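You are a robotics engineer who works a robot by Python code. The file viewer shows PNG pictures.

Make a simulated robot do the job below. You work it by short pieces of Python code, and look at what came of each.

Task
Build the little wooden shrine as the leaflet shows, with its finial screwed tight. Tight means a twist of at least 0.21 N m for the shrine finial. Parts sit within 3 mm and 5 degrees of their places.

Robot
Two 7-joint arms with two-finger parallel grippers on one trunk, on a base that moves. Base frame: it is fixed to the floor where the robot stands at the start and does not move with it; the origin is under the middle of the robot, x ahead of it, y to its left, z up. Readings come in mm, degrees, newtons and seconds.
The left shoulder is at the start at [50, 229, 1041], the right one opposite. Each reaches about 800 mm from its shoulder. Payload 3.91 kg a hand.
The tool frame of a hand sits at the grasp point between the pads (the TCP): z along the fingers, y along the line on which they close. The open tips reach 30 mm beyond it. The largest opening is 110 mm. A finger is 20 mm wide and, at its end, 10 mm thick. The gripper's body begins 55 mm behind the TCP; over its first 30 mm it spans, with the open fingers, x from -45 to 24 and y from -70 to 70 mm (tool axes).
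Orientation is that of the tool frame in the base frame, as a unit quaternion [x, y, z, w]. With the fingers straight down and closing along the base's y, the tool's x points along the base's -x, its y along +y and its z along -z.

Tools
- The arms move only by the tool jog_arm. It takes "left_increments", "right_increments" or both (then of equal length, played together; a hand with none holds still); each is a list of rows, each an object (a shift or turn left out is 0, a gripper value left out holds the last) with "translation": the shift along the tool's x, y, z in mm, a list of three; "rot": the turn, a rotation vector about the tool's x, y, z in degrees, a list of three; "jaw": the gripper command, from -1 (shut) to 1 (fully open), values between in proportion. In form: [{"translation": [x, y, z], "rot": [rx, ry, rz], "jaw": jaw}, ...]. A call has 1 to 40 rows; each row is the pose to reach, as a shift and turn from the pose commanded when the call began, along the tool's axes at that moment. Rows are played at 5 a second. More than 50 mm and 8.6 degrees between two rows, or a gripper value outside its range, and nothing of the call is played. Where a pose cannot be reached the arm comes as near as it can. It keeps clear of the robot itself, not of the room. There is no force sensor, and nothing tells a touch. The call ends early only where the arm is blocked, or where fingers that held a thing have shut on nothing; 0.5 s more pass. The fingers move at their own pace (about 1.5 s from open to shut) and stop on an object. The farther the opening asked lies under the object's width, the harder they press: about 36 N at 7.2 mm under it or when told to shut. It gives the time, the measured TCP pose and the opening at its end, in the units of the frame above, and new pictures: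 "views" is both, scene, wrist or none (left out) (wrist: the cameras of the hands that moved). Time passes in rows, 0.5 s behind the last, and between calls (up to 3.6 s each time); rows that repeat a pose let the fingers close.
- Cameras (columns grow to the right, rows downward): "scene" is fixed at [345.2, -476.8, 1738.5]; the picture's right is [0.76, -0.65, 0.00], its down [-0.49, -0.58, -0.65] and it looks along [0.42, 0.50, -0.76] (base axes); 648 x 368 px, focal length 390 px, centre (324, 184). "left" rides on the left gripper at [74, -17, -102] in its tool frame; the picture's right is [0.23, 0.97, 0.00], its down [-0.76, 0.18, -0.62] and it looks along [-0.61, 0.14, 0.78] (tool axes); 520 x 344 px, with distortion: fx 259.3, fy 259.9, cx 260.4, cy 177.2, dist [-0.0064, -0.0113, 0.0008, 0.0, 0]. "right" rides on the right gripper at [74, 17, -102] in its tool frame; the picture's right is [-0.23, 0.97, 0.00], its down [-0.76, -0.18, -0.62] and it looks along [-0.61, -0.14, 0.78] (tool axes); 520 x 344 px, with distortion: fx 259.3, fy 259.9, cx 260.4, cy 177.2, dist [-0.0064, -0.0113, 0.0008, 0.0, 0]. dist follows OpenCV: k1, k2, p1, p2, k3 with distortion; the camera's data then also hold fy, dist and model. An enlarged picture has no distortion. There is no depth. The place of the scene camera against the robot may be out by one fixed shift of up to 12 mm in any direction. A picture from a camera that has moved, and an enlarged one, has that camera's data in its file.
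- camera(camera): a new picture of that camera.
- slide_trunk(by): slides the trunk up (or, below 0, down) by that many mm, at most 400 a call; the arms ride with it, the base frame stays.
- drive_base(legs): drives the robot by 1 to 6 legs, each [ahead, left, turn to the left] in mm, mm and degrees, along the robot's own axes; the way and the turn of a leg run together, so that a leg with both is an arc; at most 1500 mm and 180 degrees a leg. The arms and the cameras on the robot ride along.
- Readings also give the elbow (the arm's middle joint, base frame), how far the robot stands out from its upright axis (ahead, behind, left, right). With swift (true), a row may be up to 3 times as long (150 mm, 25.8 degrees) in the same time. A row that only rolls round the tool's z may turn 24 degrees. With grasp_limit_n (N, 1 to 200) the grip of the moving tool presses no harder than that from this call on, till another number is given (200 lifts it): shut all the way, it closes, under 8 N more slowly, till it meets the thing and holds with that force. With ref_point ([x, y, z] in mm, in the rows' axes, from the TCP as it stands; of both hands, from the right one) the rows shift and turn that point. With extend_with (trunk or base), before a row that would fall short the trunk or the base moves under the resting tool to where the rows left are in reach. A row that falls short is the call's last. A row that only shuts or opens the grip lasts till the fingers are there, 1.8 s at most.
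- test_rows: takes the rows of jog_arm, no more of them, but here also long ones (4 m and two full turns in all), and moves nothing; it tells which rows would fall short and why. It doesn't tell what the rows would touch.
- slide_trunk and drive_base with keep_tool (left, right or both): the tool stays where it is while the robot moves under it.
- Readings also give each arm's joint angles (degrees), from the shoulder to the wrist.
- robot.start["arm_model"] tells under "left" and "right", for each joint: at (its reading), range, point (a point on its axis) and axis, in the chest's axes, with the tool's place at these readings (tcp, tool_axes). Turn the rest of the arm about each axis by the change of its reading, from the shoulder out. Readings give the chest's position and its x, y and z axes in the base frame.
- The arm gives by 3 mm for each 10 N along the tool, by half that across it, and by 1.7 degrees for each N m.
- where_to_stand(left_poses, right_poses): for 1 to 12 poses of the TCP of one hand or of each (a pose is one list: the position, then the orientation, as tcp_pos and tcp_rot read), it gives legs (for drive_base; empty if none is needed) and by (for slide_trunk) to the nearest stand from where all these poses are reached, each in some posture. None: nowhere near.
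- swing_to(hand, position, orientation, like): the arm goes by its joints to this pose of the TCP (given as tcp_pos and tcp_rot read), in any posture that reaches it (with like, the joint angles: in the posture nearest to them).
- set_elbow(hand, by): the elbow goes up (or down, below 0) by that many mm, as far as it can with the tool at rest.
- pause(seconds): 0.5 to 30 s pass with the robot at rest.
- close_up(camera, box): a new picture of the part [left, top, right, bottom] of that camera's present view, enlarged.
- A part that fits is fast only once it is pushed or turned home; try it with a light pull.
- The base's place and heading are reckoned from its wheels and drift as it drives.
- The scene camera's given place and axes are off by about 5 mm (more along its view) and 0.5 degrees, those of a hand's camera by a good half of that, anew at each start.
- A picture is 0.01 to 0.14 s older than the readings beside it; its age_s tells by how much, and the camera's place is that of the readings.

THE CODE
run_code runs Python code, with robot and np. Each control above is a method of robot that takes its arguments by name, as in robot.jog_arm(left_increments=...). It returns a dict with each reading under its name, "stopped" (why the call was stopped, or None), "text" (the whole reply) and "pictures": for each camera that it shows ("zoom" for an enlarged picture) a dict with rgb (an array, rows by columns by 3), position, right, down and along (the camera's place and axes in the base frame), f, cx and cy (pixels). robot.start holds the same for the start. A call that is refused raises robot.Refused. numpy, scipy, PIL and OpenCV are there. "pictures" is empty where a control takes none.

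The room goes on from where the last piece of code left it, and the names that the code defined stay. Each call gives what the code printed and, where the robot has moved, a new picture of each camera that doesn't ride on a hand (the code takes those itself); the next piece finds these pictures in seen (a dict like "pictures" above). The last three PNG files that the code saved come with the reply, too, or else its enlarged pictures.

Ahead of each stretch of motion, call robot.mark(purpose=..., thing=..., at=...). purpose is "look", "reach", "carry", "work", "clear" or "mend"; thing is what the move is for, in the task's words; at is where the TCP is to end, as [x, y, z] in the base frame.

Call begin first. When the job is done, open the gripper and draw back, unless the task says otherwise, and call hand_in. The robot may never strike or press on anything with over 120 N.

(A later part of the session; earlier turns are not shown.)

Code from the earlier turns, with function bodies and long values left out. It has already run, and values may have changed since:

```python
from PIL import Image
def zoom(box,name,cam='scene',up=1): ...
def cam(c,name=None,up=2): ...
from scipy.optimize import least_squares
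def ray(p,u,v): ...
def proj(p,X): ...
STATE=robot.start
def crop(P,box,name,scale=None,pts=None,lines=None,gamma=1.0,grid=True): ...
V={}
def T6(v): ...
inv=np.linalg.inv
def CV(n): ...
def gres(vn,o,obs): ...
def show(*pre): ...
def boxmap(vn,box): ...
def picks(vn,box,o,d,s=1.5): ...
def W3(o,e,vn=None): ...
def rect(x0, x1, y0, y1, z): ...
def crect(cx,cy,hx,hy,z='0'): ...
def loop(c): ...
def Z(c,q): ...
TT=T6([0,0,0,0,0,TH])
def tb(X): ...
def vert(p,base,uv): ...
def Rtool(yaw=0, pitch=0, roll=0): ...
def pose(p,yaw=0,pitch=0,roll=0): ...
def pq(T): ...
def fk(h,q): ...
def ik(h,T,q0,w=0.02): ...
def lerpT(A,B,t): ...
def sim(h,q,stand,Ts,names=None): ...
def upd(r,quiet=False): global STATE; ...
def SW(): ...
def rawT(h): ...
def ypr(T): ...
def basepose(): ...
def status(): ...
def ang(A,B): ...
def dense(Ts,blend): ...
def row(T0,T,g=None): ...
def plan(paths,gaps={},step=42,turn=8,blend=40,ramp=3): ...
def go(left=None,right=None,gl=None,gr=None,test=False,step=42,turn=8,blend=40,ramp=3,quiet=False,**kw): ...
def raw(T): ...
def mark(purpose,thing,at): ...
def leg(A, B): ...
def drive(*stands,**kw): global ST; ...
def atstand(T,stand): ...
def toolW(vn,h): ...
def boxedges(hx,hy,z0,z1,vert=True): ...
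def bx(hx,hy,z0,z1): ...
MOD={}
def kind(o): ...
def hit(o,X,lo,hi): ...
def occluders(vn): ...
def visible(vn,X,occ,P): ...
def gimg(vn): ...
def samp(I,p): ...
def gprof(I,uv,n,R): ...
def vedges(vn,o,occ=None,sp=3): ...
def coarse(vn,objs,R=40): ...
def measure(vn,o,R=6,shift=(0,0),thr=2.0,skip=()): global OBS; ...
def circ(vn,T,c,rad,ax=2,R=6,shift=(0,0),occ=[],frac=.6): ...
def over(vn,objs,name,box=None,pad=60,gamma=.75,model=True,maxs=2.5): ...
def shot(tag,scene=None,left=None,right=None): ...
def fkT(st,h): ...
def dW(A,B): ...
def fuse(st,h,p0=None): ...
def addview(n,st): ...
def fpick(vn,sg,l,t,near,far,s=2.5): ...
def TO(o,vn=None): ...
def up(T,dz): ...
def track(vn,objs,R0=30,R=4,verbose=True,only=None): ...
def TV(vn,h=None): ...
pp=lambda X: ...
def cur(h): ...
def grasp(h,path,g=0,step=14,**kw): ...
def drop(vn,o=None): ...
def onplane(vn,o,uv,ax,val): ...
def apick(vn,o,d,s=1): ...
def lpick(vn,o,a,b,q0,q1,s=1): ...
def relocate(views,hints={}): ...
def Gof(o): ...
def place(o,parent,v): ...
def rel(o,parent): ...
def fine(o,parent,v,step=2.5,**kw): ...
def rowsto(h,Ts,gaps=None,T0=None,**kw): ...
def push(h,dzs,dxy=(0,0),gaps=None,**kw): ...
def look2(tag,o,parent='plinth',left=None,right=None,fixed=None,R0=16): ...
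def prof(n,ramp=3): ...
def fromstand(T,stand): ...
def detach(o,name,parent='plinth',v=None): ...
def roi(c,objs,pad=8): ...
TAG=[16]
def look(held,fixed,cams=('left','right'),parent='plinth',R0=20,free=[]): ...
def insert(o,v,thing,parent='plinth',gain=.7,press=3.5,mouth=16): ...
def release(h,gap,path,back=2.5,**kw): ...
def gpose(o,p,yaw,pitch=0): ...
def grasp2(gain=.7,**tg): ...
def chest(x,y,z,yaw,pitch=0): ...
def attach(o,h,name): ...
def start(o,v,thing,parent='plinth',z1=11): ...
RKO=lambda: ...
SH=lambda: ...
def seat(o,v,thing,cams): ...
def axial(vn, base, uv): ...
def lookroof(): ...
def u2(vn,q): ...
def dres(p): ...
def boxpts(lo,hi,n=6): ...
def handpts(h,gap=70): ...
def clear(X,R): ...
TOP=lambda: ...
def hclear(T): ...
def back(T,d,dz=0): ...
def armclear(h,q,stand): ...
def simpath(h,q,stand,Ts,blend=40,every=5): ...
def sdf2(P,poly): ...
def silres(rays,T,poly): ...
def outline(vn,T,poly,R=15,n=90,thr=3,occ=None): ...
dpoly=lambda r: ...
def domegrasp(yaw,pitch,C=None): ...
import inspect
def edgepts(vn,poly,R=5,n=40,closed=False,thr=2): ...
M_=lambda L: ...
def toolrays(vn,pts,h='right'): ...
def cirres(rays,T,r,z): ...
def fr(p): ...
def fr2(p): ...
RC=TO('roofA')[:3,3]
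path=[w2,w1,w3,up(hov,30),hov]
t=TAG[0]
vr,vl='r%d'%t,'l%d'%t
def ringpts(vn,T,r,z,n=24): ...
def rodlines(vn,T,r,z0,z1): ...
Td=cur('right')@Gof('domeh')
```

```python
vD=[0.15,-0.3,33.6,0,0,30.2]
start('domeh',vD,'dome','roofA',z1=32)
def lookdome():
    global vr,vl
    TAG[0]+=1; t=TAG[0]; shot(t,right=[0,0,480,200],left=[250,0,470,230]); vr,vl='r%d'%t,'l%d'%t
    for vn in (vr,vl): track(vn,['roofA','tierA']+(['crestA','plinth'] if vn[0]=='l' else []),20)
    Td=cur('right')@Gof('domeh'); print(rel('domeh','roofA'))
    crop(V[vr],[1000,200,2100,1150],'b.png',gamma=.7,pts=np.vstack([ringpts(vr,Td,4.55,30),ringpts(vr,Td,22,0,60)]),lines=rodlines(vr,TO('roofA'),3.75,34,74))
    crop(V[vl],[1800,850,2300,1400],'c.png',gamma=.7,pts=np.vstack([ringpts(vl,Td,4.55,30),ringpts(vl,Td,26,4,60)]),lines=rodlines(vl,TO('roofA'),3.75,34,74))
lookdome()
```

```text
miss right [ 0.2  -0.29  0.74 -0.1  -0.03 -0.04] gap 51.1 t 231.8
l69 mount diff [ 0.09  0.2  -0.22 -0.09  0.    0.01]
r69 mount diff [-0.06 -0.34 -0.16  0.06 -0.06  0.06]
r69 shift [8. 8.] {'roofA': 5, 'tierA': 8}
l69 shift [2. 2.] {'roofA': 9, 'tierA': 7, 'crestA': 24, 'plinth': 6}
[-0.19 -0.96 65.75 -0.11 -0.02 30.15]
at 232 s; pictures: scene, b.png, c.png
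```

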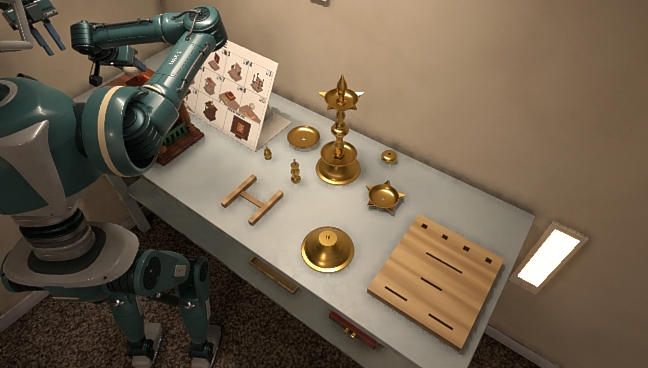

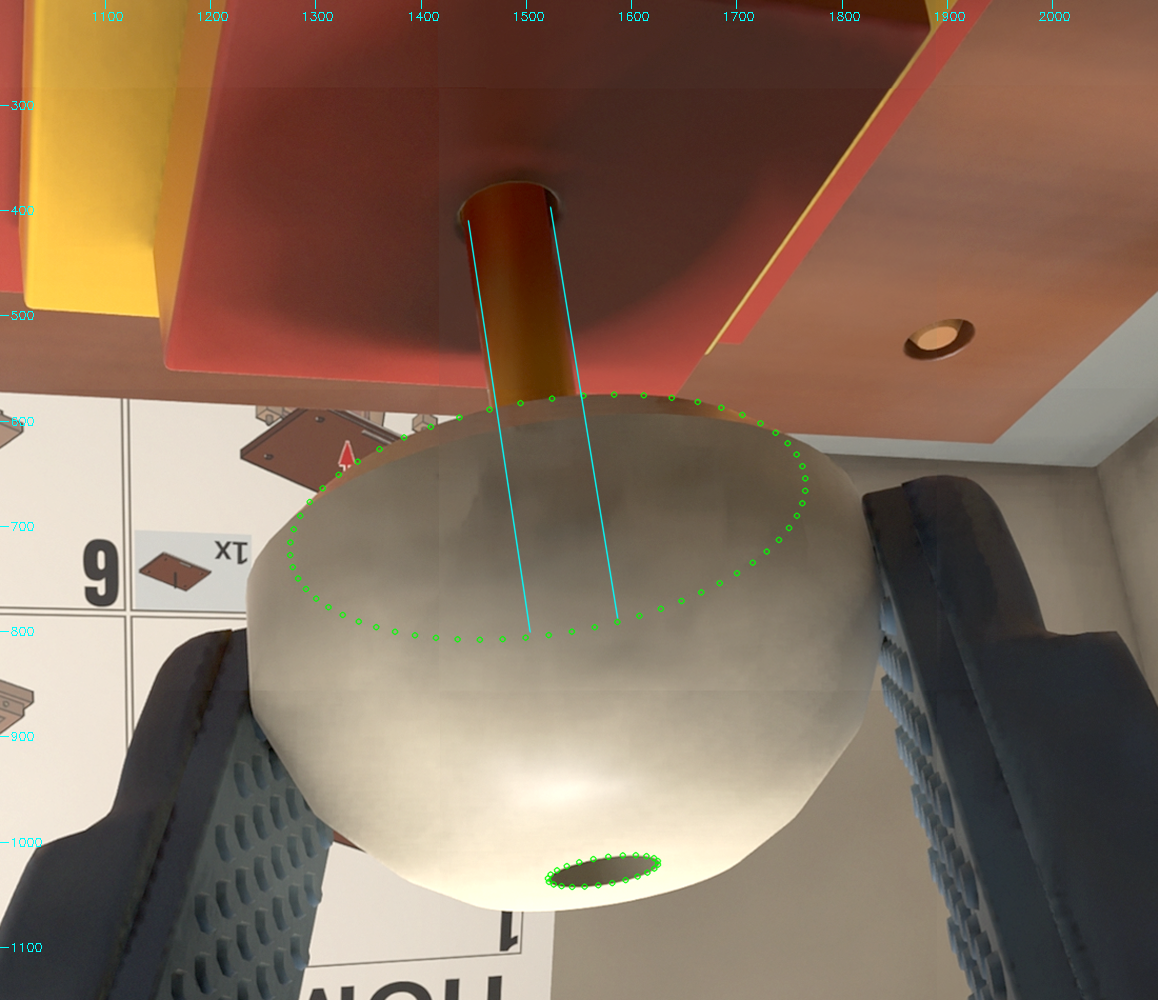

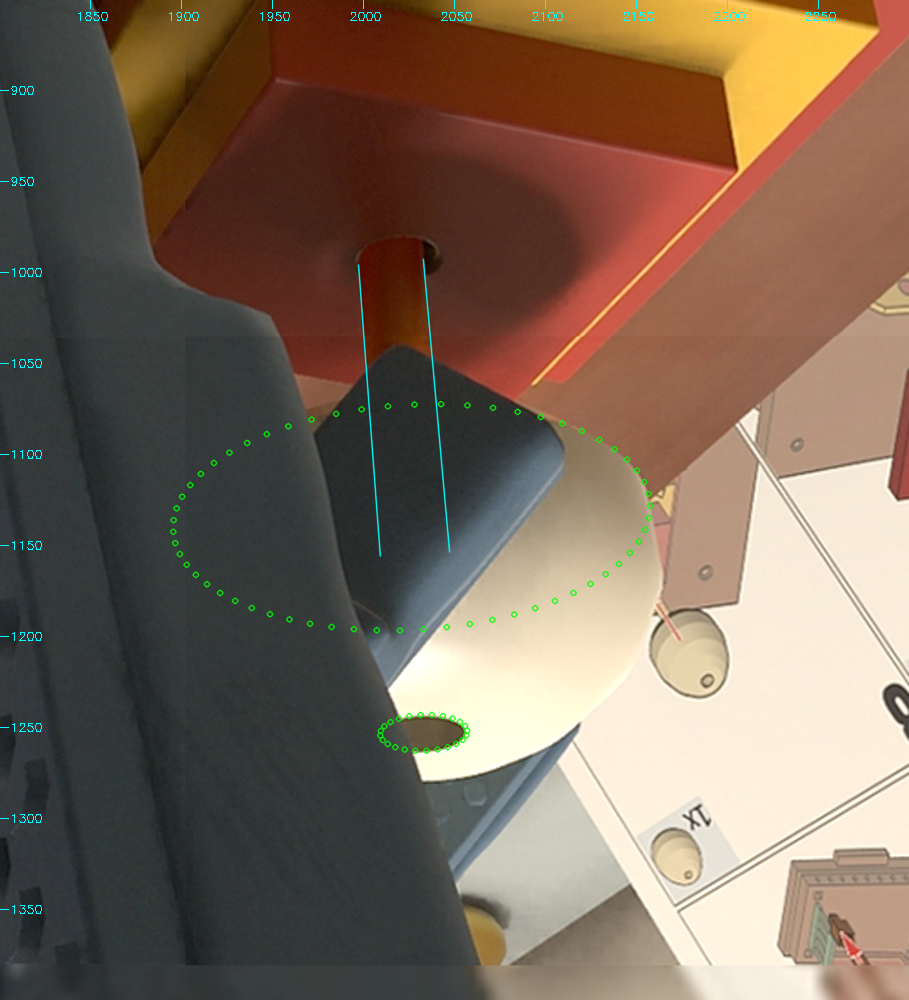

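```python
insert('domeh',vD,'dome','roofA',gain=.5,press=1.2,mouth=40)
lookdome()
```

```text
miss right [-0.13  0.07  2.28  0.07 -0.16 -0.25] gap 51.1 t 233.8
l70 mount diff [ 0.1   0.2  -0.21 -0.09  0.01  0.01]
r70 mount diff [ 0.07 -0.11 -0.01 -0.09  0.03 -0.08]
r70 shift [4. 8.] {'roofA': 4, 'tierA': 7}
l70 shift [2. 2.] {'roofA': 9, 'tierA': 7, 'crestA': 24, 'plinth': 6}
[-0.04 -0.68 34.12 -0.08 -0.12 30.08]
at 234 s; pictures: scene, b.png, c.png
```

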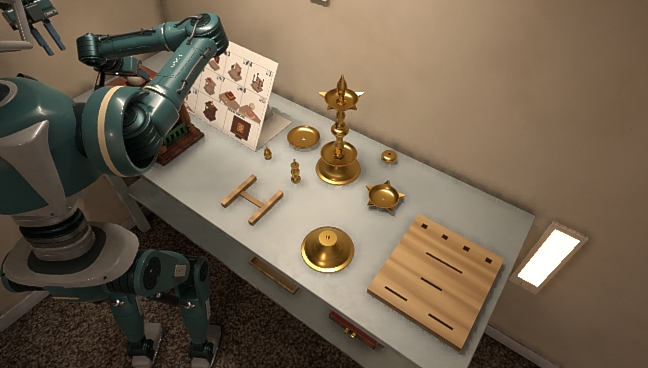

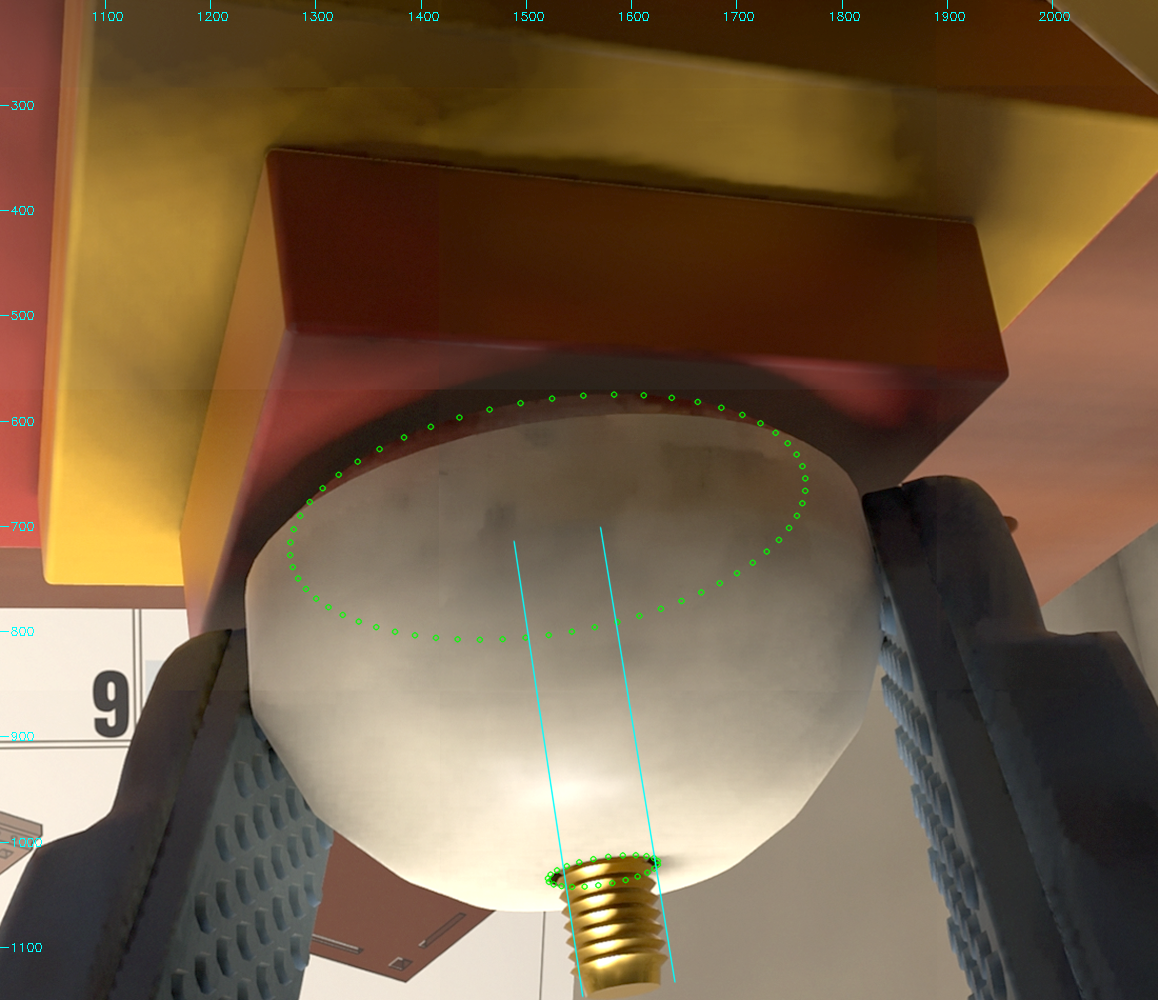

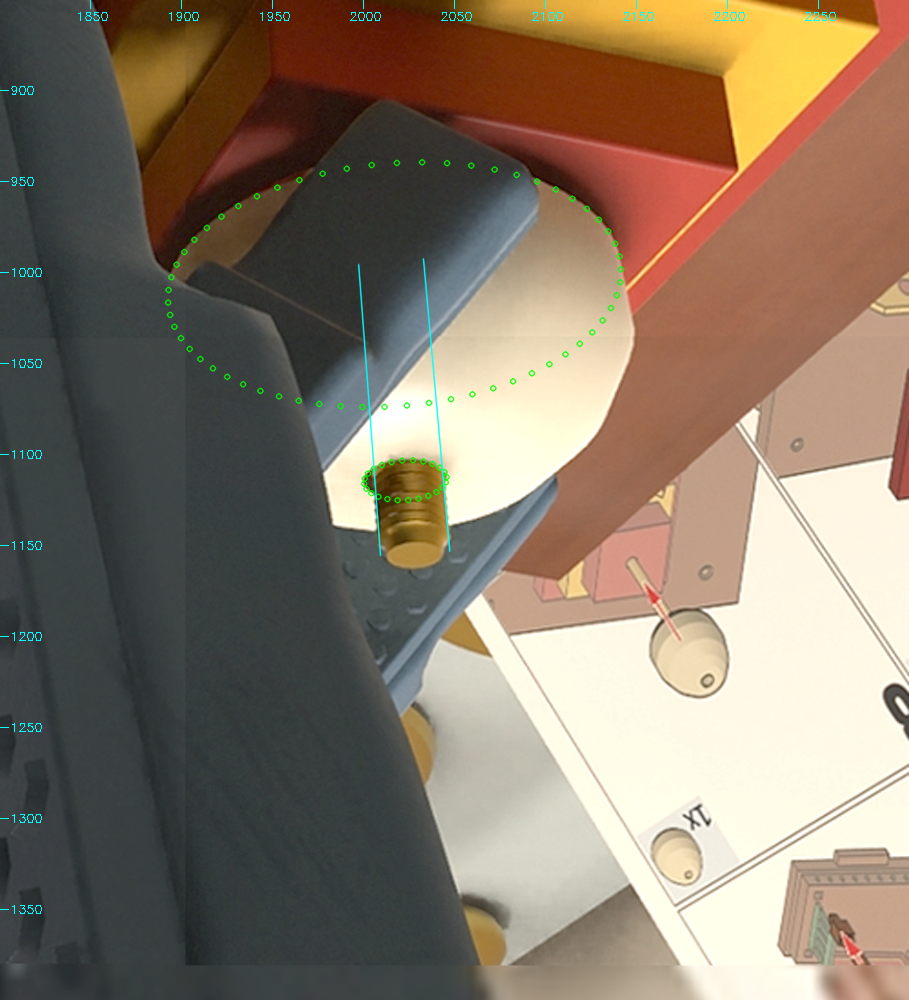

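```python
crop(V[vr],[1480,980,1700,1190],'a.png',gamma=.8)
cam('right','b.png')
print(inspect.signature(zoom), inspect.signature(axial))
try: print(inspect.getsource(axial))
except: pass
```

```text
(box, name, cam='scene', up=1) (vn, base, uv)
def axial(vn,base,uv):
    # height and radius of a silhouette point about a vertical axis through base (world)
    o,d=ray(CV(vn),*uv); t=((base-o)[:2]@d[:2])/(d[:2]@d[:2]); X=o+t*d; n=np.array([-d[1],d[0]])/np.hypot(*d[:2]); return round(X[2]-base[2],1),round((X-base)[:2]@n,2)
at 234 s; pictures: a.png, b.png
```

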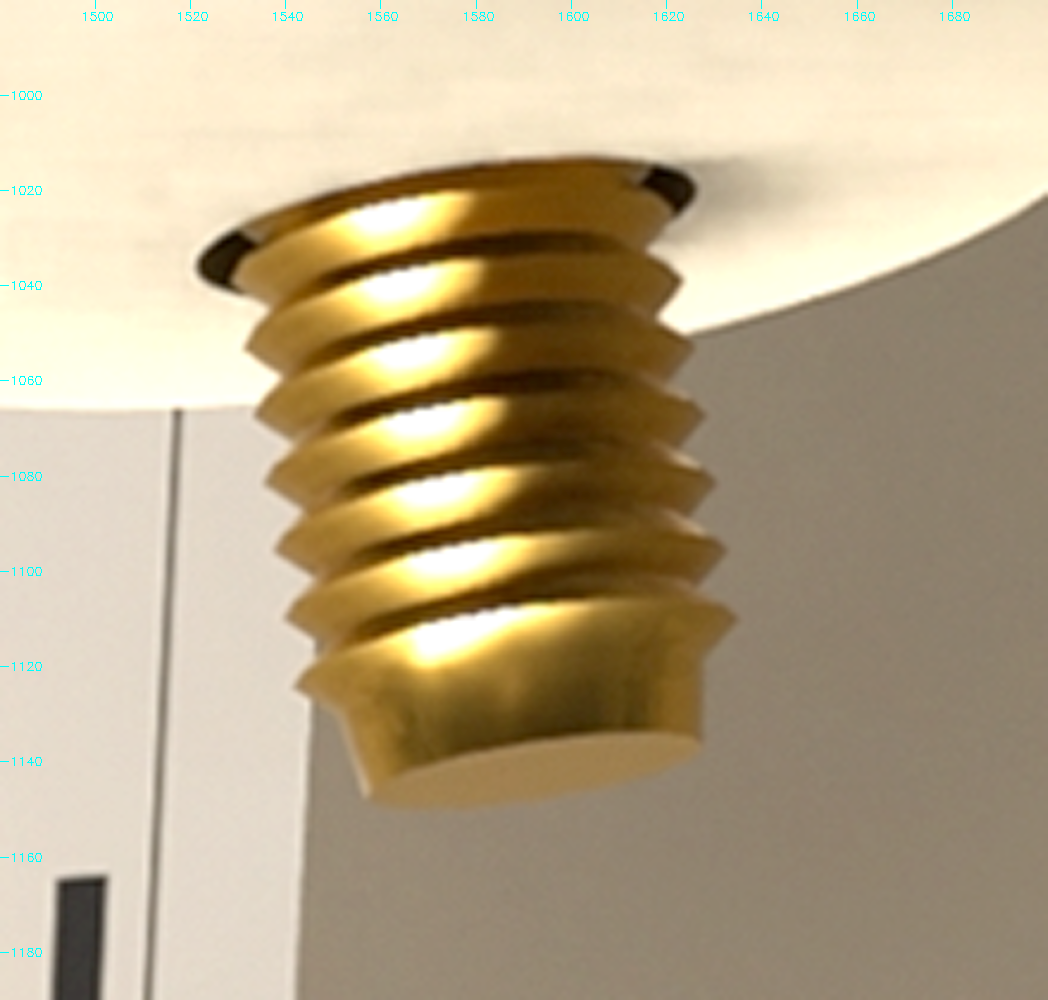

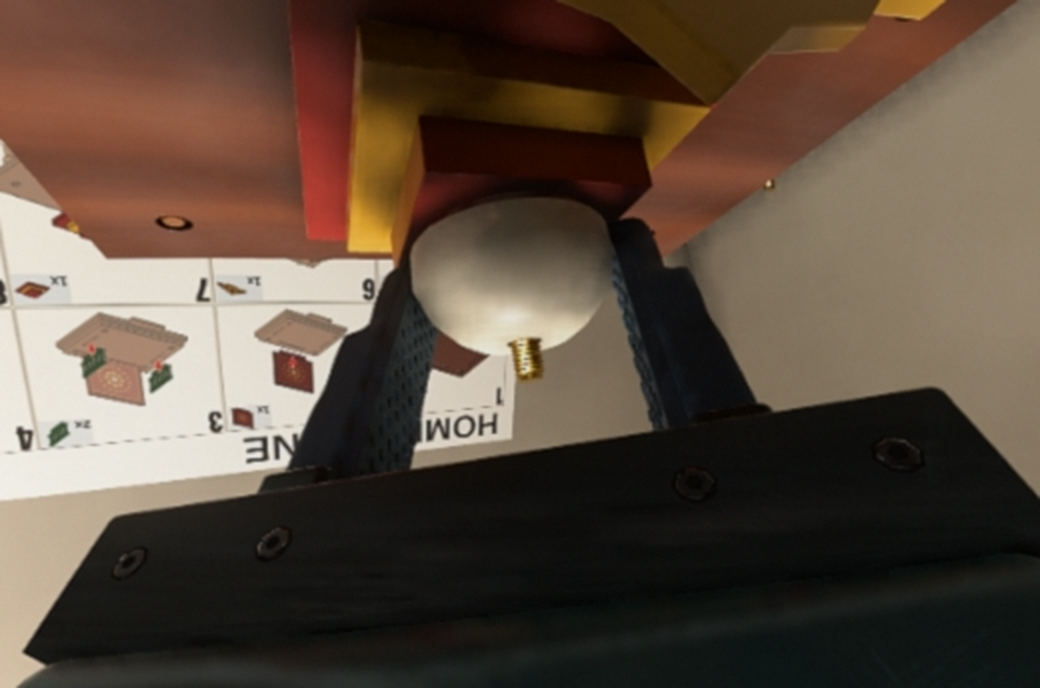

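```python
FC=np.array([870.2,146.7,801.])
qn=np.array(STATE['right_joint angles'])
for y in range(-180,180,15):
    T=pose(FC+[0,0,34],y,0); C=T6([320,282,1200,0,0,33.9]); q,e=ik('right',inv(C)@T,[90,60,-100,100,100,-60,np.clip(60-y,-160,160)])
    print(y,hclear(T).round(),q.round(),round(e,1))
for cz in (1200,1240,1280):
    C=T6([320,282,cz,0,0,33.9]); T=pose(RC+[0,0,98],30,0); q,e=ik('right',inv(C)@T,qn); print(cz,q.round(),e,armclear('right',q,(320,282,33.9,cz)))
```

```text
-180 [109. 194.   0.  68.  54. 179.] [  95.   71. -145.   80.  146.  -40.  170.] 100.6
-165 [111. 187.   5.  56.  53. 182.] [  99.   68. -145.   81.  135.  -46.  170.] 81.5
-150 [111. 188.   1.  45.  63. 178.] [ 102.   68. -145.   85.  123.  -48.  170.] 61.2
-135 [109. 196.   0.  38.  73. 181.] [ 104.   68. -145.   90.  111.  -49.  170.] 40.3
-120 [115. 210.   0.  35.  75. 190.] [  6.  57. -13. 101.  57. -91. 170.] 0.1
-105 [127. 216.   6.  36.  81. 171.] [  81.   75. -112.  101.   81.  -60.  167.] 0.0
-90 [132. 220.  27.  36.  79. 159.] [  81.   75. -112.  101.   81.  -60.  152.] 0.0
-75 [132. 216.  10.  40.  74. 156.] [  81.   75. -112.  101.   81.  -60.  137.] 0.0
-60 [132. 217.   0.  49.  71. 150.] [  81.   75. -112.  101.   81.  -60.  122.] 0.0
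-45 [132. 223.   2.  61.  57. 153.] [  81.   75. -112.  101.   81.  -60.  107.] 0.0
-30 [125. 234.   1.  73.  52. 166.] [  81.   75. -112.  101.   81.  -60.   92.] 0.0
-15 [114. 235.   1.  78.  56. 180.] [  81.   75. -112.  101.   81.  -60.   77.] 0.0
0 [109. 235.   0.  68.  54. 179.] [  81.   75. -112.  101.   81.  -60.   62.] 0.0
15 [111. 235.   5.  56.  53. 182.] [  81.   75. -112.  101.   81.  -60.   47.] 0.0
30 [111. 234.  13.  45.  63. 178.] [  81.   75. -112.  101.   81.  -60.   32.] 0.0
45 [109. 223.  24.  38.  66. 181.] [  81.   75. -112.  101.   81.  -60.   17.] 0.0
60 [115. 217.  27.  35.  46. 191.] [  81.   75. -112.  101.   81.  -60.    2.] 0.0
75 [120. 216.  22.  36.  35. 199.] [  81.   75. -112.  101.   81.  -60.  -13.] 0.0
90 [104. 220.  26.  36.  33. 199.] [  81.   75. -112.  101.   81.  -60.  -28.] 0.0
105 [ 97. 216.  10.  40.  31. 199.] [  81.   75. -112.  101.   81.  -60.  -43.] 0.0
120 [ 94. 217.   0.  49.  45. 199.] [  81.   75. -112.  101.   81.  -60.  -58.] 0.0
135 [ 90. 220.   2.  61.  57. 199.] [  81.   75. -112.  101.   81.  -60.  -73.] 0.0
150 [ 97. 205.   1.  73.  52. 187.] [  81.   75. -112.  101.   81.  -60.  -88.] 0.0
165 [113. 196.   1.  78.  56. 180.] [  81.   75. -112.  101.   81.  -60. -103.] 0.0
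1200 [  96.   18.  -82.   88.   95. -100.   75.] 0.011610917406834892 (array([252.2 , 314.45, 229.12, 394.47, 320.02, 151.45]), array([ 780.55,  222.89, 1231.95]))
1240 [ 92.  19. -85.  90.  92. -96.  75.] 0.011238083258273702 (array([259.4 , 312.06, 240.19, 412.75, 339.06, 159.23]), array([ 782.94,  220.12, 1253.71]))
1280 [ 89.  19. -88.  90.  89. -92.  75.] 0.011083659594468585 (array([269.57, 311.28, 253.63, 432.2 , 357.89, 166.52]), array([ 783.72,  218.66, 1275.53]))
at 234 s; pictures: none, as the robot has not moved
```

```python
c=cur('right')
hF=pose(FC+[0,0,85],55,0)
path=[up(c,62),pose([800,290,1100],42,12),up(hF,50),hF]
q=simpath('right',qn,(320,282,33.9,1200),[c]+path,[30,70,40],8)
go(right=path,blend=[30,70,40],test=True)
```

```text
[ 716.  508. 1062.] e0.0 [100.  21. -98. 118.  58. -89. 102.] hand [493. 399. 215. 452. 459.   0.] arm [246. 238.  95.] el [ 784.  204. 1251.]
[ 716.  508. 1088.] e0.0 [103.  22. -96. 117.  62. -90. 100.] hand [494. 399. 228. 464. 470.   0.] arm [251. 247. 120.] el [ 782.  201. 1264.]
[ 720.  498. 1118.] e0.0 [106.  24. -92. 117.  67. -91.  96.] hand [486. 395. 241. 472. 475.  15.] arm [249. 257. 152.] el [ 782.  186. 1279.]
[ 746.  430. 1116.] e0.0 [106.  39. -90. 123.  76. -89.  83.] hand [413. 370. 216. 415. 417.  11.] arm [189. 256. 171.] el [ 792.  105. 1268.]
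[ 785.  330. 1103.] e0.0 [104.  60. -89. 125.  89. -89.  59.] hand [305. 325. 175. 334. 321.  58.] arm [140. 294. 209.] el [ 772.   -1. 1243.]
[ 821.  246. 1050.] e0.0 [ 99.  74. -93. 122.  90. -87.  35.] hand [210. 277. 116. 243. 221. 109.] arm [135. 239. 224.] el [ 738.  -66. 1216.]
[851. 187. 982.] e0.0 [ 93.  81. -98. 115.  87. -82.  17.] hand [145. 242.  63. 155. 142. 152.] arm [135. 168. 235.] el [ 716.  -92. 1200.]
[868. 151. 932.] e0.0 [  88.   82. -102.  109.   85.  -76.    7.] hand [120. 221.  63.  96. 107. 183.] arm [106. 127. 236.] el [ 712.  -97. 1193.]
[870. 147. 901.] e0.0 [  85.   80. -104.  106.   83.  -72.    6.] hand [121. 219.  51.  69.  97. 187.] arm [ 96. 111. 227.] el [ 716.  -92. 1189.]
[870. 147. 886.] e0.0 [  83.   79. -105.  105.   83.  -69.    6.] hand [121. 219.  45.  57.  84. 187.] arm [ 93. 104. 222.] el [ 719.  -89. 1186.]
18 rows: every row is in reach
at 234 s; pictures: scene
```

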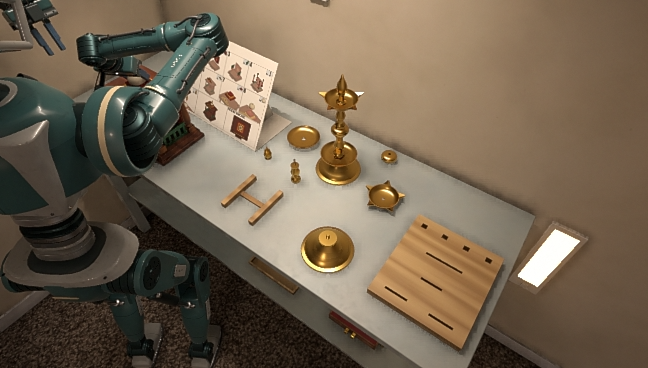

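```python
detach('domeh','domeA','roofA')
mark('clear','dome',up(c,62))
rows,ps=plan({'right':path},{'right':66},38,8,[30,70,40],3)
rr=rows['right_increments']
for r_ in rr[:5]: r_['jaw']=66/55-1
for r_ in rr[5:]: r_['jaw']=48/55-1
upd(robot.jog_arm(right_increments=[row(c,c,66)]),True)
mark('reach','finial',pose(FC+[0,0,34],55,0))
upd(robot.jog_arm(right_increments=rr))
print(dW(cur('right'),hF))
cam('right','a.png'); cam('left','b.png')
```

```text
left [ 604.17  664.06 1164.11] ypr [-89.98  20.3   -0.2 ] gap 24.1 q [94.6, 40.5, -70.4, 90.6, 114.1, -105.3, -65.7]
right [871.37 147.82 884.83] ypr [55.28 -0.31  0.17] gap 48.2 q [83.2, 79.5, -105.7, 105.1, 82.8, -69.1, 5.6]
t 239.3 base [320.1  281.73  33.88] chest z 1200.1 out [537.0, 295.0, 487.0, 591.0]
[ 1.17  1.12 -1.17 -0.16  0.32  0.28]
at 239 s; pictures: scene, a.png, b.png
```

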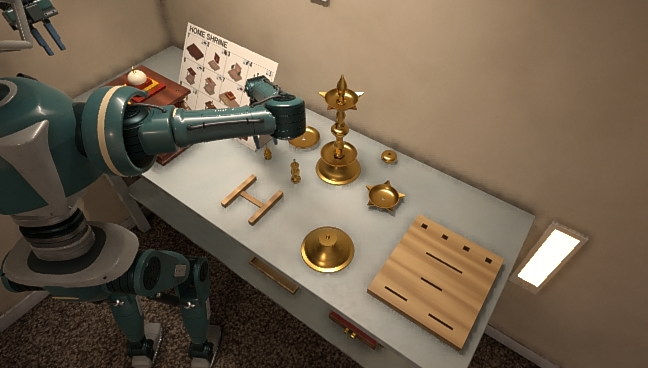

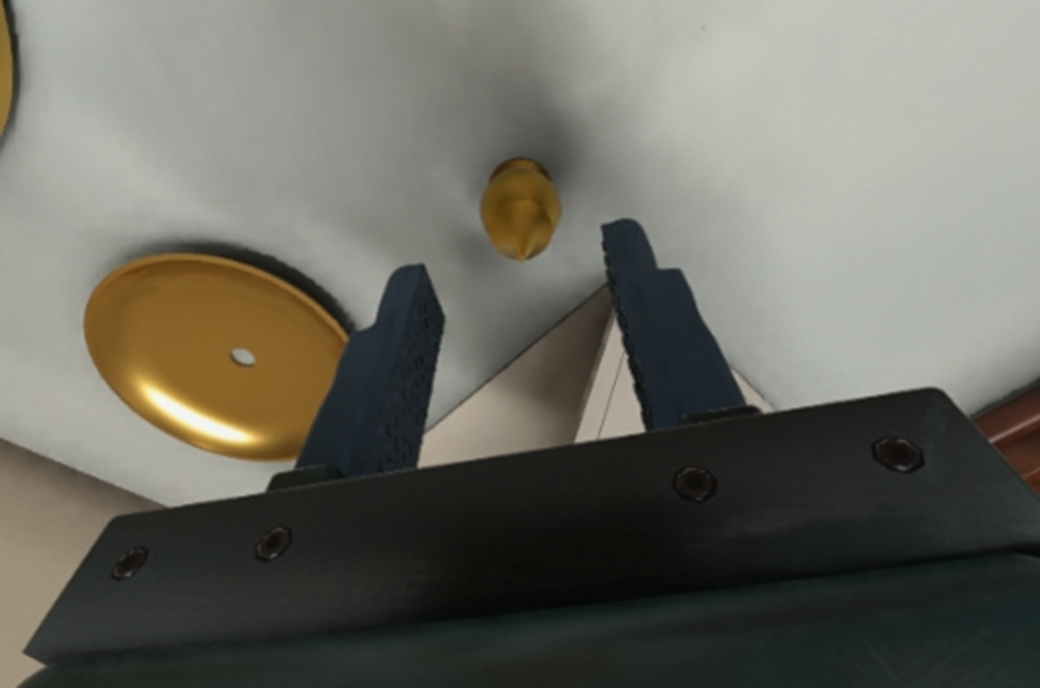

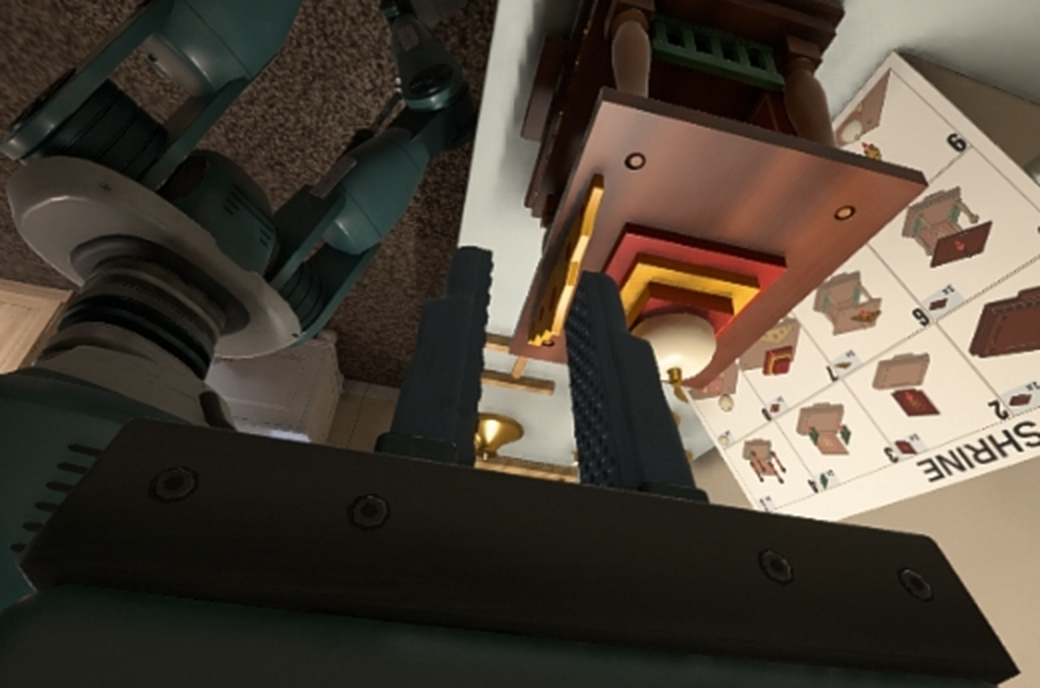

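```python
TAG[0]+=1; t=TAG[0]; shot(t,right=[220,60,300,150]); vf1='r%d'%t
crop(V[vf1],[1380,430,1740,830],'a.png',gamma=.6,pts=proj(CV(vf1),np.array([(TT@[*FC[:2],850.6,1])[:3]])))
zoom([175,20,300,165],'b.png',up=2)
```

```text
r71 mount diff [ 0.31 -0.21 -0.    0.01  0.01 -0.05]
at 239 s; pictures: a.png, b.png
```

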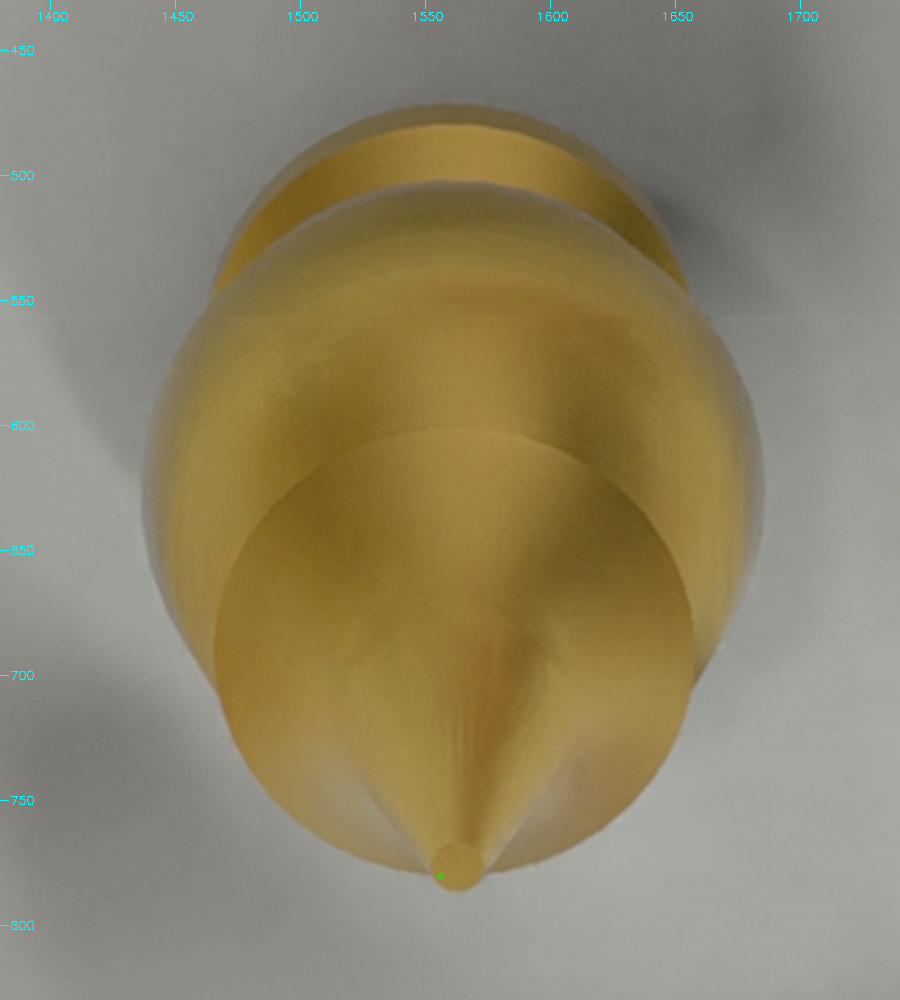

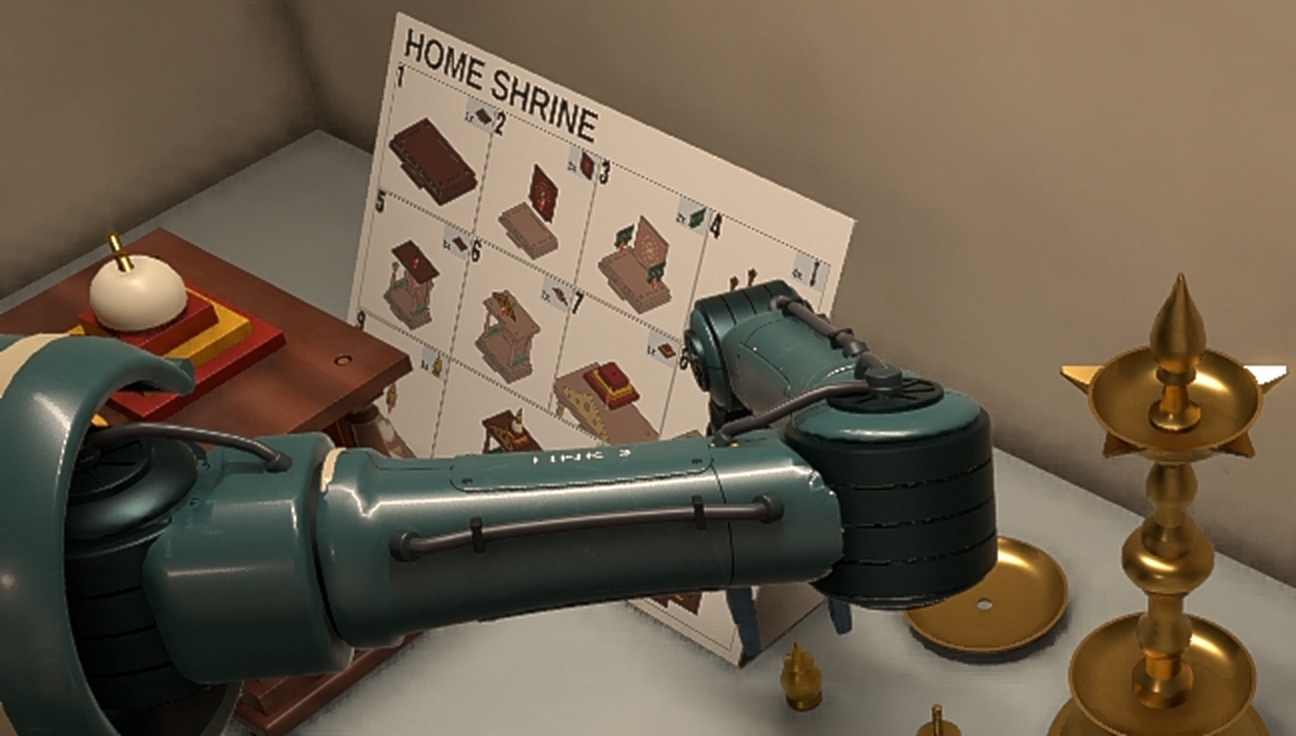

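```python
shot(t,left=[400,10,520,130]); im=crop(V['l%d'%t],[2400,100,3120,750],None,grid=False); Image.fromarray(im[::-1,::-1]).save('b.png')
M_=lambda L:[(1380+x/2.5,430+y/2.5) for x,y in L]
f0=edgepts(vf1,M_([(225,255),(258,197),(320,141),(390,111),(450,103),(520,113),(590,146),(650,205),(676,250)]),thr=1)
f1=edgepts(vf1,M_([(275,200),(325,160),(390,133),(450,125),(520,134),(580,160),(630,203)]),R=3,thr=1)
f2=edgepts(vf1,M_([(380,440),(290,492),(232,575),(214,655),(232,738),(290,815),(370,862),(420,873)]),R=4,thr=1)
f3=edgepts(vf1,M_([(490,873),(560,853),(630,803),(678,733),(694,655),(675,565),(615,485),(530,439)]),R=4,thr=1)
crop(V[vf1],[1380,430,1740,830],'a.png',gamma=.6,pts=np.vstack([f0,f1,f2,f3]))
Tc=cur('right'); FR=[[toolrays(vf1,e) for e in (f0,f1,np.vstack([f2,f3]))]+[toolrays(vf1,M_([(457,867)]))]]; FT=[Tc]
def ptres(rays,T,p):
    X=(T@[*p,1])[:3]; return np.concatenate([np.cross(X-o,d) for o,d in rays])
def ff(p):
    T=inv(Tc)@T6([p[0],p[1],p[2],0,0,0]); R=FR[0]
    return np.r_[cirres(R[0],T,p[3],0)/.1,cirres(R[1],T,p[3],p[4])/.1,cirres(R[2],T,p[5],p[6])/.1,ptres(R[3],T,[0,0,p[7]])/.1,(p[2]-801)/.5]
s=least_squares(ff,[870,147,801,12,2,10,31,50],loss='soft_l1'); print(s.x.round(2),np.sqrt(np.mean(s.fun**2)))
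```

```text
l71 mount diff [ 0.08  0.18 -0.28 -0.09  0.    0.01]
[868.32 145.82 801.06  11.72   2.96   9.99  34.62  52.53] 0.9118239633946834
at 239 s; pictures: b.png, a.png
```

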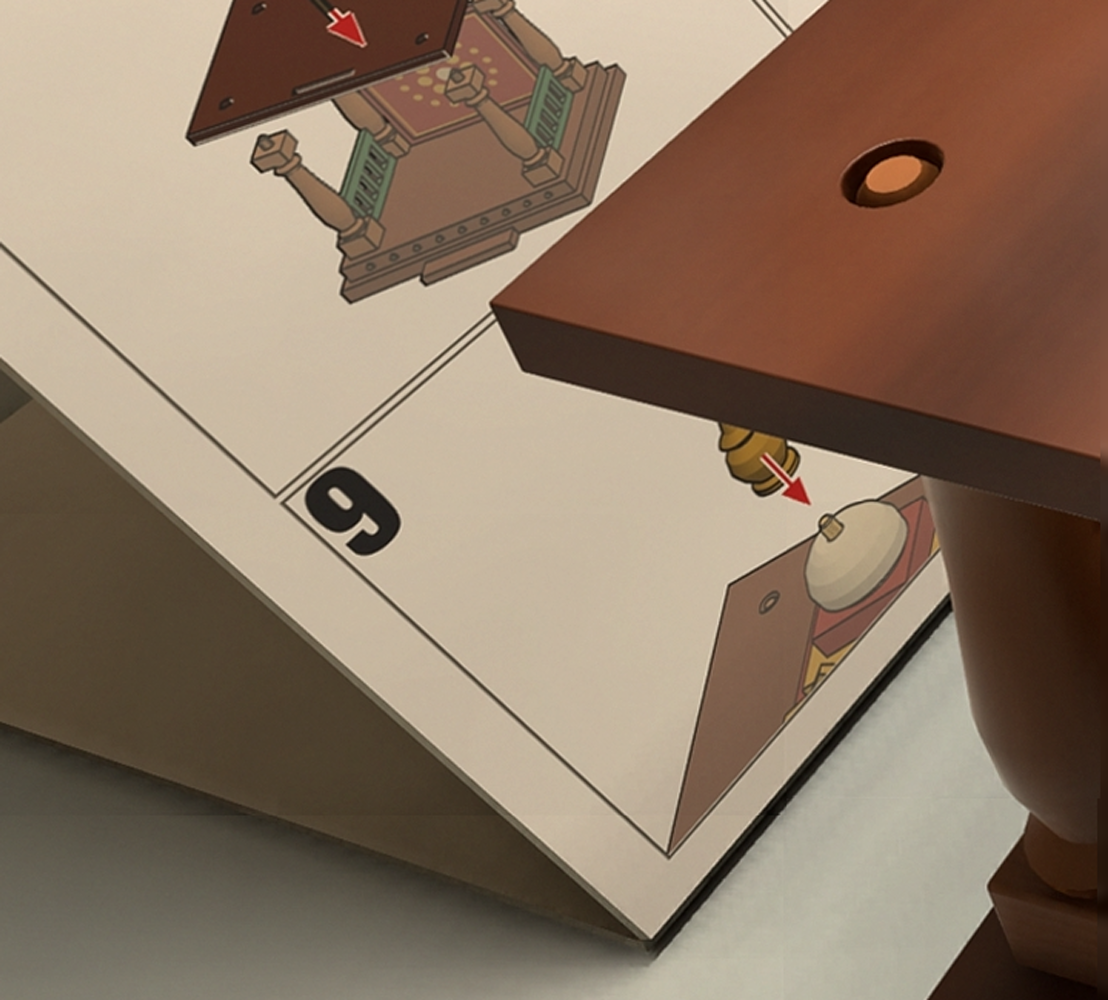

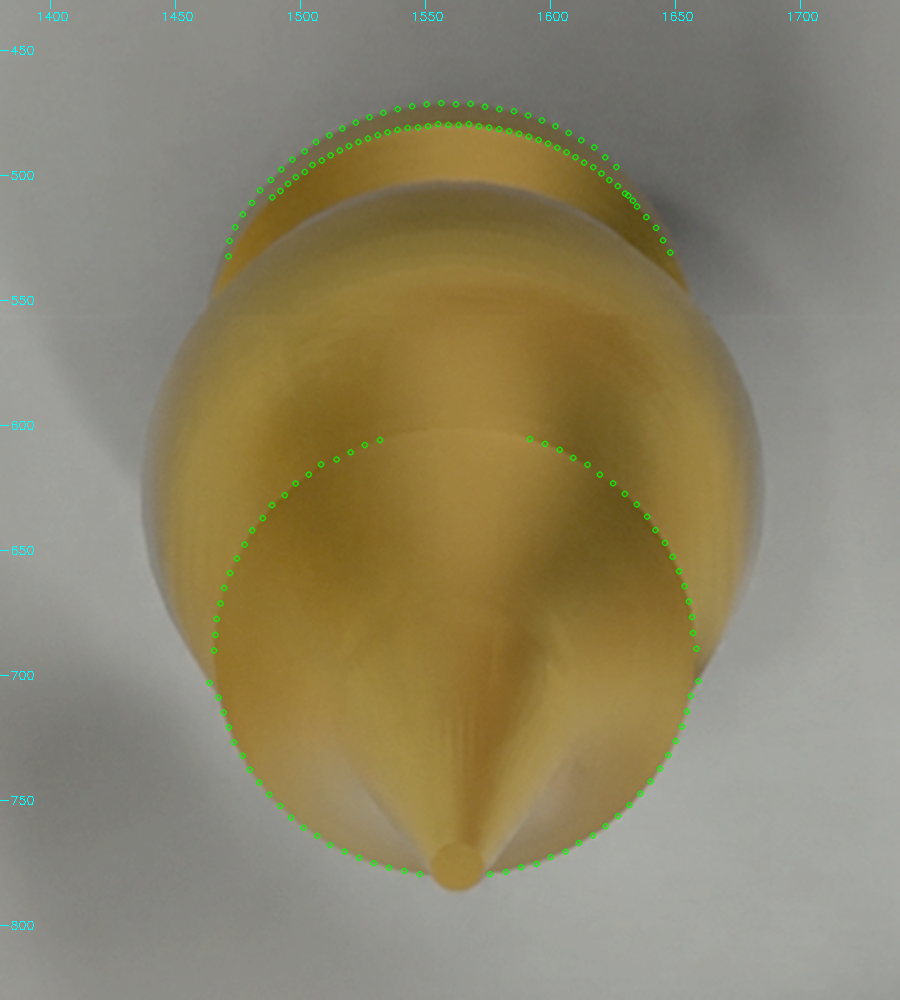

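```python
FC=np.array([868.5,146.0,801.])
gF=pose(FC+[0,0,34],55,0)
mark('reach','finial',gF)
T1=lerpT(cur('right'),gF,.7); T1[2,3]=gF[2,3]+11
go(right=[T1],step=16,turn=4,blend=20,ramp=1.5)
TAG[0]+=1; t=TAG[0]; shot(t,right=[190,70,330,200]); vf2='r%d'%t
TF=T6([*FC,0,0,0])
crop(V[vf2],[1300,480,1800,1150],'a.png',gamma=.6,pts=np.vstack([ringpts(vf2,TF,12,0),ringpts(vf2,TF,10,34.3),ringpts(vf2,TF,1,52,6)]))
```

```text
left [ 604.17  664.06 1164.02] ypr [-89.98  20.3   -0.2 ] gap 24.1 q [94.6, 40.5, -70.4, 90.6, 114.1, -105.3, -65.7]
right [869.91 146.94 846.45] ypr [54.86  0.08  0.08] gap 48.2 q [78.5, 77.2, -107.3, 102.5, 80.6, -62.7, 6.9]
t 240.5 base [320.1  281.73  33.88] chest z 1200.1 out [537.0, 295.0, 487.0, 588.0]
 miss right [0.53 0.44 0.45] [ 0.16 -0.07 -0.23]
r72 mount diff [ 0.24 -0.05 -0.17  0.04 -0.03 -0.04]
at 241 s; pictures: scene, a.png
```

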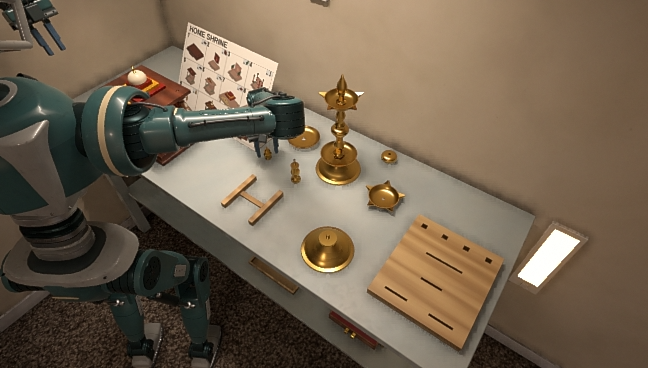

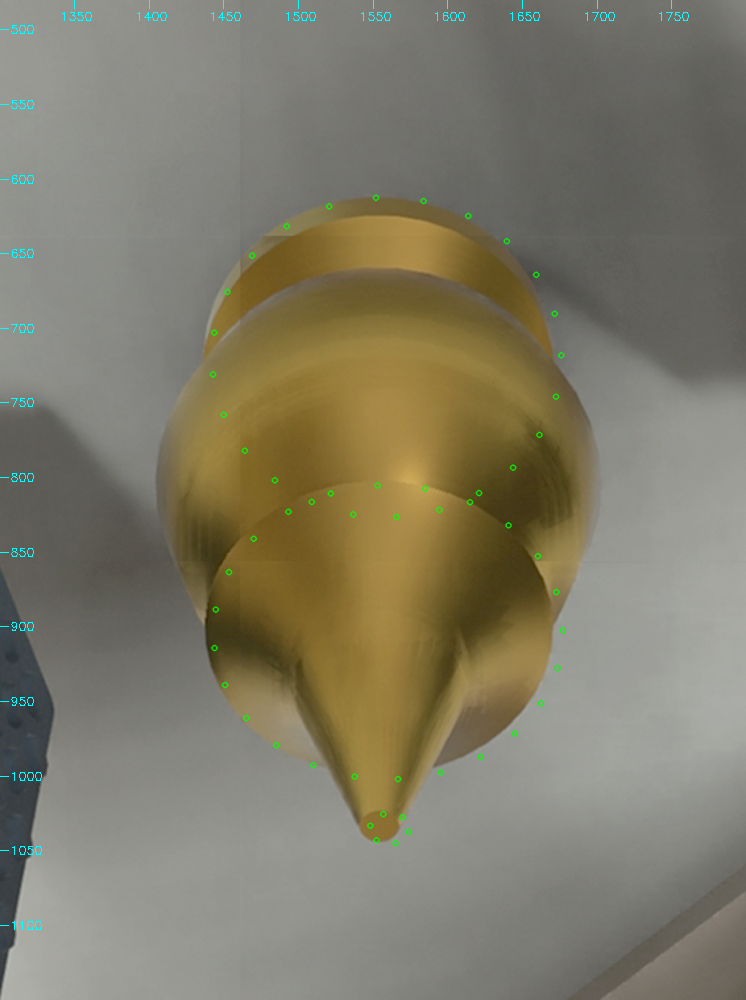

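```python
def ringedge(vn,T,r,z,arcs,R=5,shift=(0,0),n=24,thr=1):
    W=TT@T; o=inv(W)@[*ray(CV(vn),0,0)[0],1]; a0=np.arctan2(o[1],o[0]); a=a0+np.radians(np.concatenate([np.linspace(u,v,n) for u,v in arcs]))
    f=lambda a:proj(CV(vn),np.c_[r*np.cos(a),r*np.sin(a),np.full(len(a),z)]@W[:3,:3].T+W[:3,3])+shift
    c=f(a); d=f(a+.01)-c; nn=np.c_[-d[:,1],d[:,0]]; nn/=np.linalg.norm(nn,axis=1)[:,None]
    ds,G=gprof(gimg(vn),c,nn,R); g=np.linalg.norm(G,axis=-1); j=g.argmax(1); ok=(g.max(1)>thr)&(j>0)&(j<len(ds)-1)
    return (c+ds[j][:,None]*nn)[ok]
sh=(-6,-2)
E=[ringedge(vf2,TF,12,0,[(-50,50)],4,sh),ringedge(vf2,TF,12,3,[(-50,50)],4,sh),ringedge(vf2,TF,10,34.3,[(-140,-15),(15,140)],5,sh)]
tip=np.array([[1300+379/1.4925,480+826.5/1.4925]])
crop(V[vf2],[1300,480,1800,1150],'a.png',gamma=.6,pts=np.vstack(E+[tip]))
FR=FR[:1]+[[toolrays(vf2,e) for e in E+[tip]]]; FT=FT[:1]+[cur('right')]
def ff(p):
    out=[]
    for i,(R,Tc) in enumerate(zip(FR,FT)):
        T=inv(Tc)@T6([*(p[:3]+(p[8:11] if i==0 else 0)),0,0,0])
        out+=[cirres(R[0],T,p[3],0)/.1,cirres(R[1],T,p[3],p[4])/.1,cirres(R[2],T,p[5],p[6])/.1,ptres(R[3],T,[0,0,p[7]])/.05]
    return np.r_[np.concatenate(out),(p[2]-801)/.7,p[8:11]/.3]
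s=least_squares(ff,[868,146,801,12,3,10,34,52,0,0,0],loss='soft_l1'); print(s.x.round(2),np.sqrt(np.mean(s.fun**2)))
```

```text
[868.79 145.53 800.82  11.85   2.94   9.99  34.19  52.12  -0.44   0.32   0.58] 0.8378098014600595
at 241 s; pictures: a.png
```

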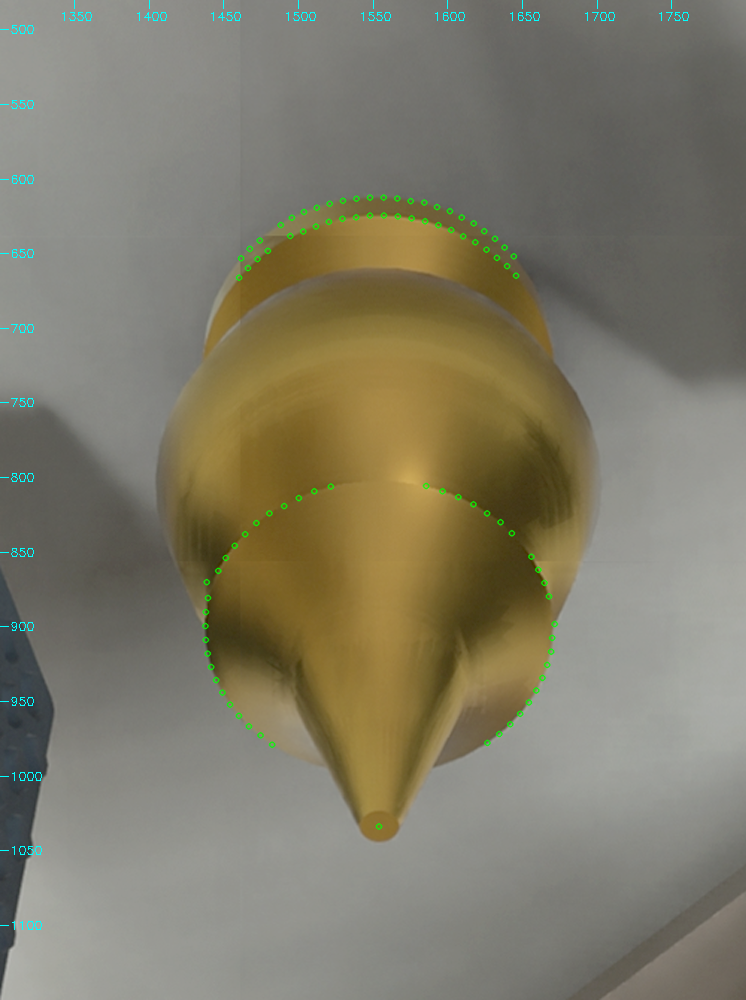

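```python
FC=np.array([868.8,145.55,800.8]); gF=pose(FC+[0,0,34],55,0)
grasp2(gain=.85,right=gF)
TAG[0]+=1; t=TAG[0]; shot(t,right=[190,70,330,210]); vf3='r%d'%t
TF=T6([*FC,0,0,0])
crop(V[vf3],[1250,550,1850,1220],'a.png',gamma=.6,pts=np.vstack([ringpts(vf3,TF,12,0),ringpts(vf3,TF,10,34.),ringpts(vf3,TF,1,52,6)]))
status()
```

```text
{'right': (array([-1.35,  0.31,  0.13,  0.11,  0.03,  0.21]), 26.3)}
r73 mount diff [ 0.04 -0.46 -0.   -0.   -0.02  0.08]
left [ 604.17  664.06 1164.02] ypr [-89.98  20.3   -0.2 ] gap 24.1 q [94.6, 40.5, -70.4, 90.6, 114.1, -105.3, -65.7]
right [867.69 145.75 834.95] ypr [55.17  0.07  0.09] gap 26.3 q [76.9, 76.5, -107.7, 101.4, 80.1, -60.8, 6.7]
t 241.9 base [320.1  281.73  33.88] chest z 1200.1 out [537.0, 295.0, 487.0, 587.0]
at 242 s; pictures: scene, a.png
```

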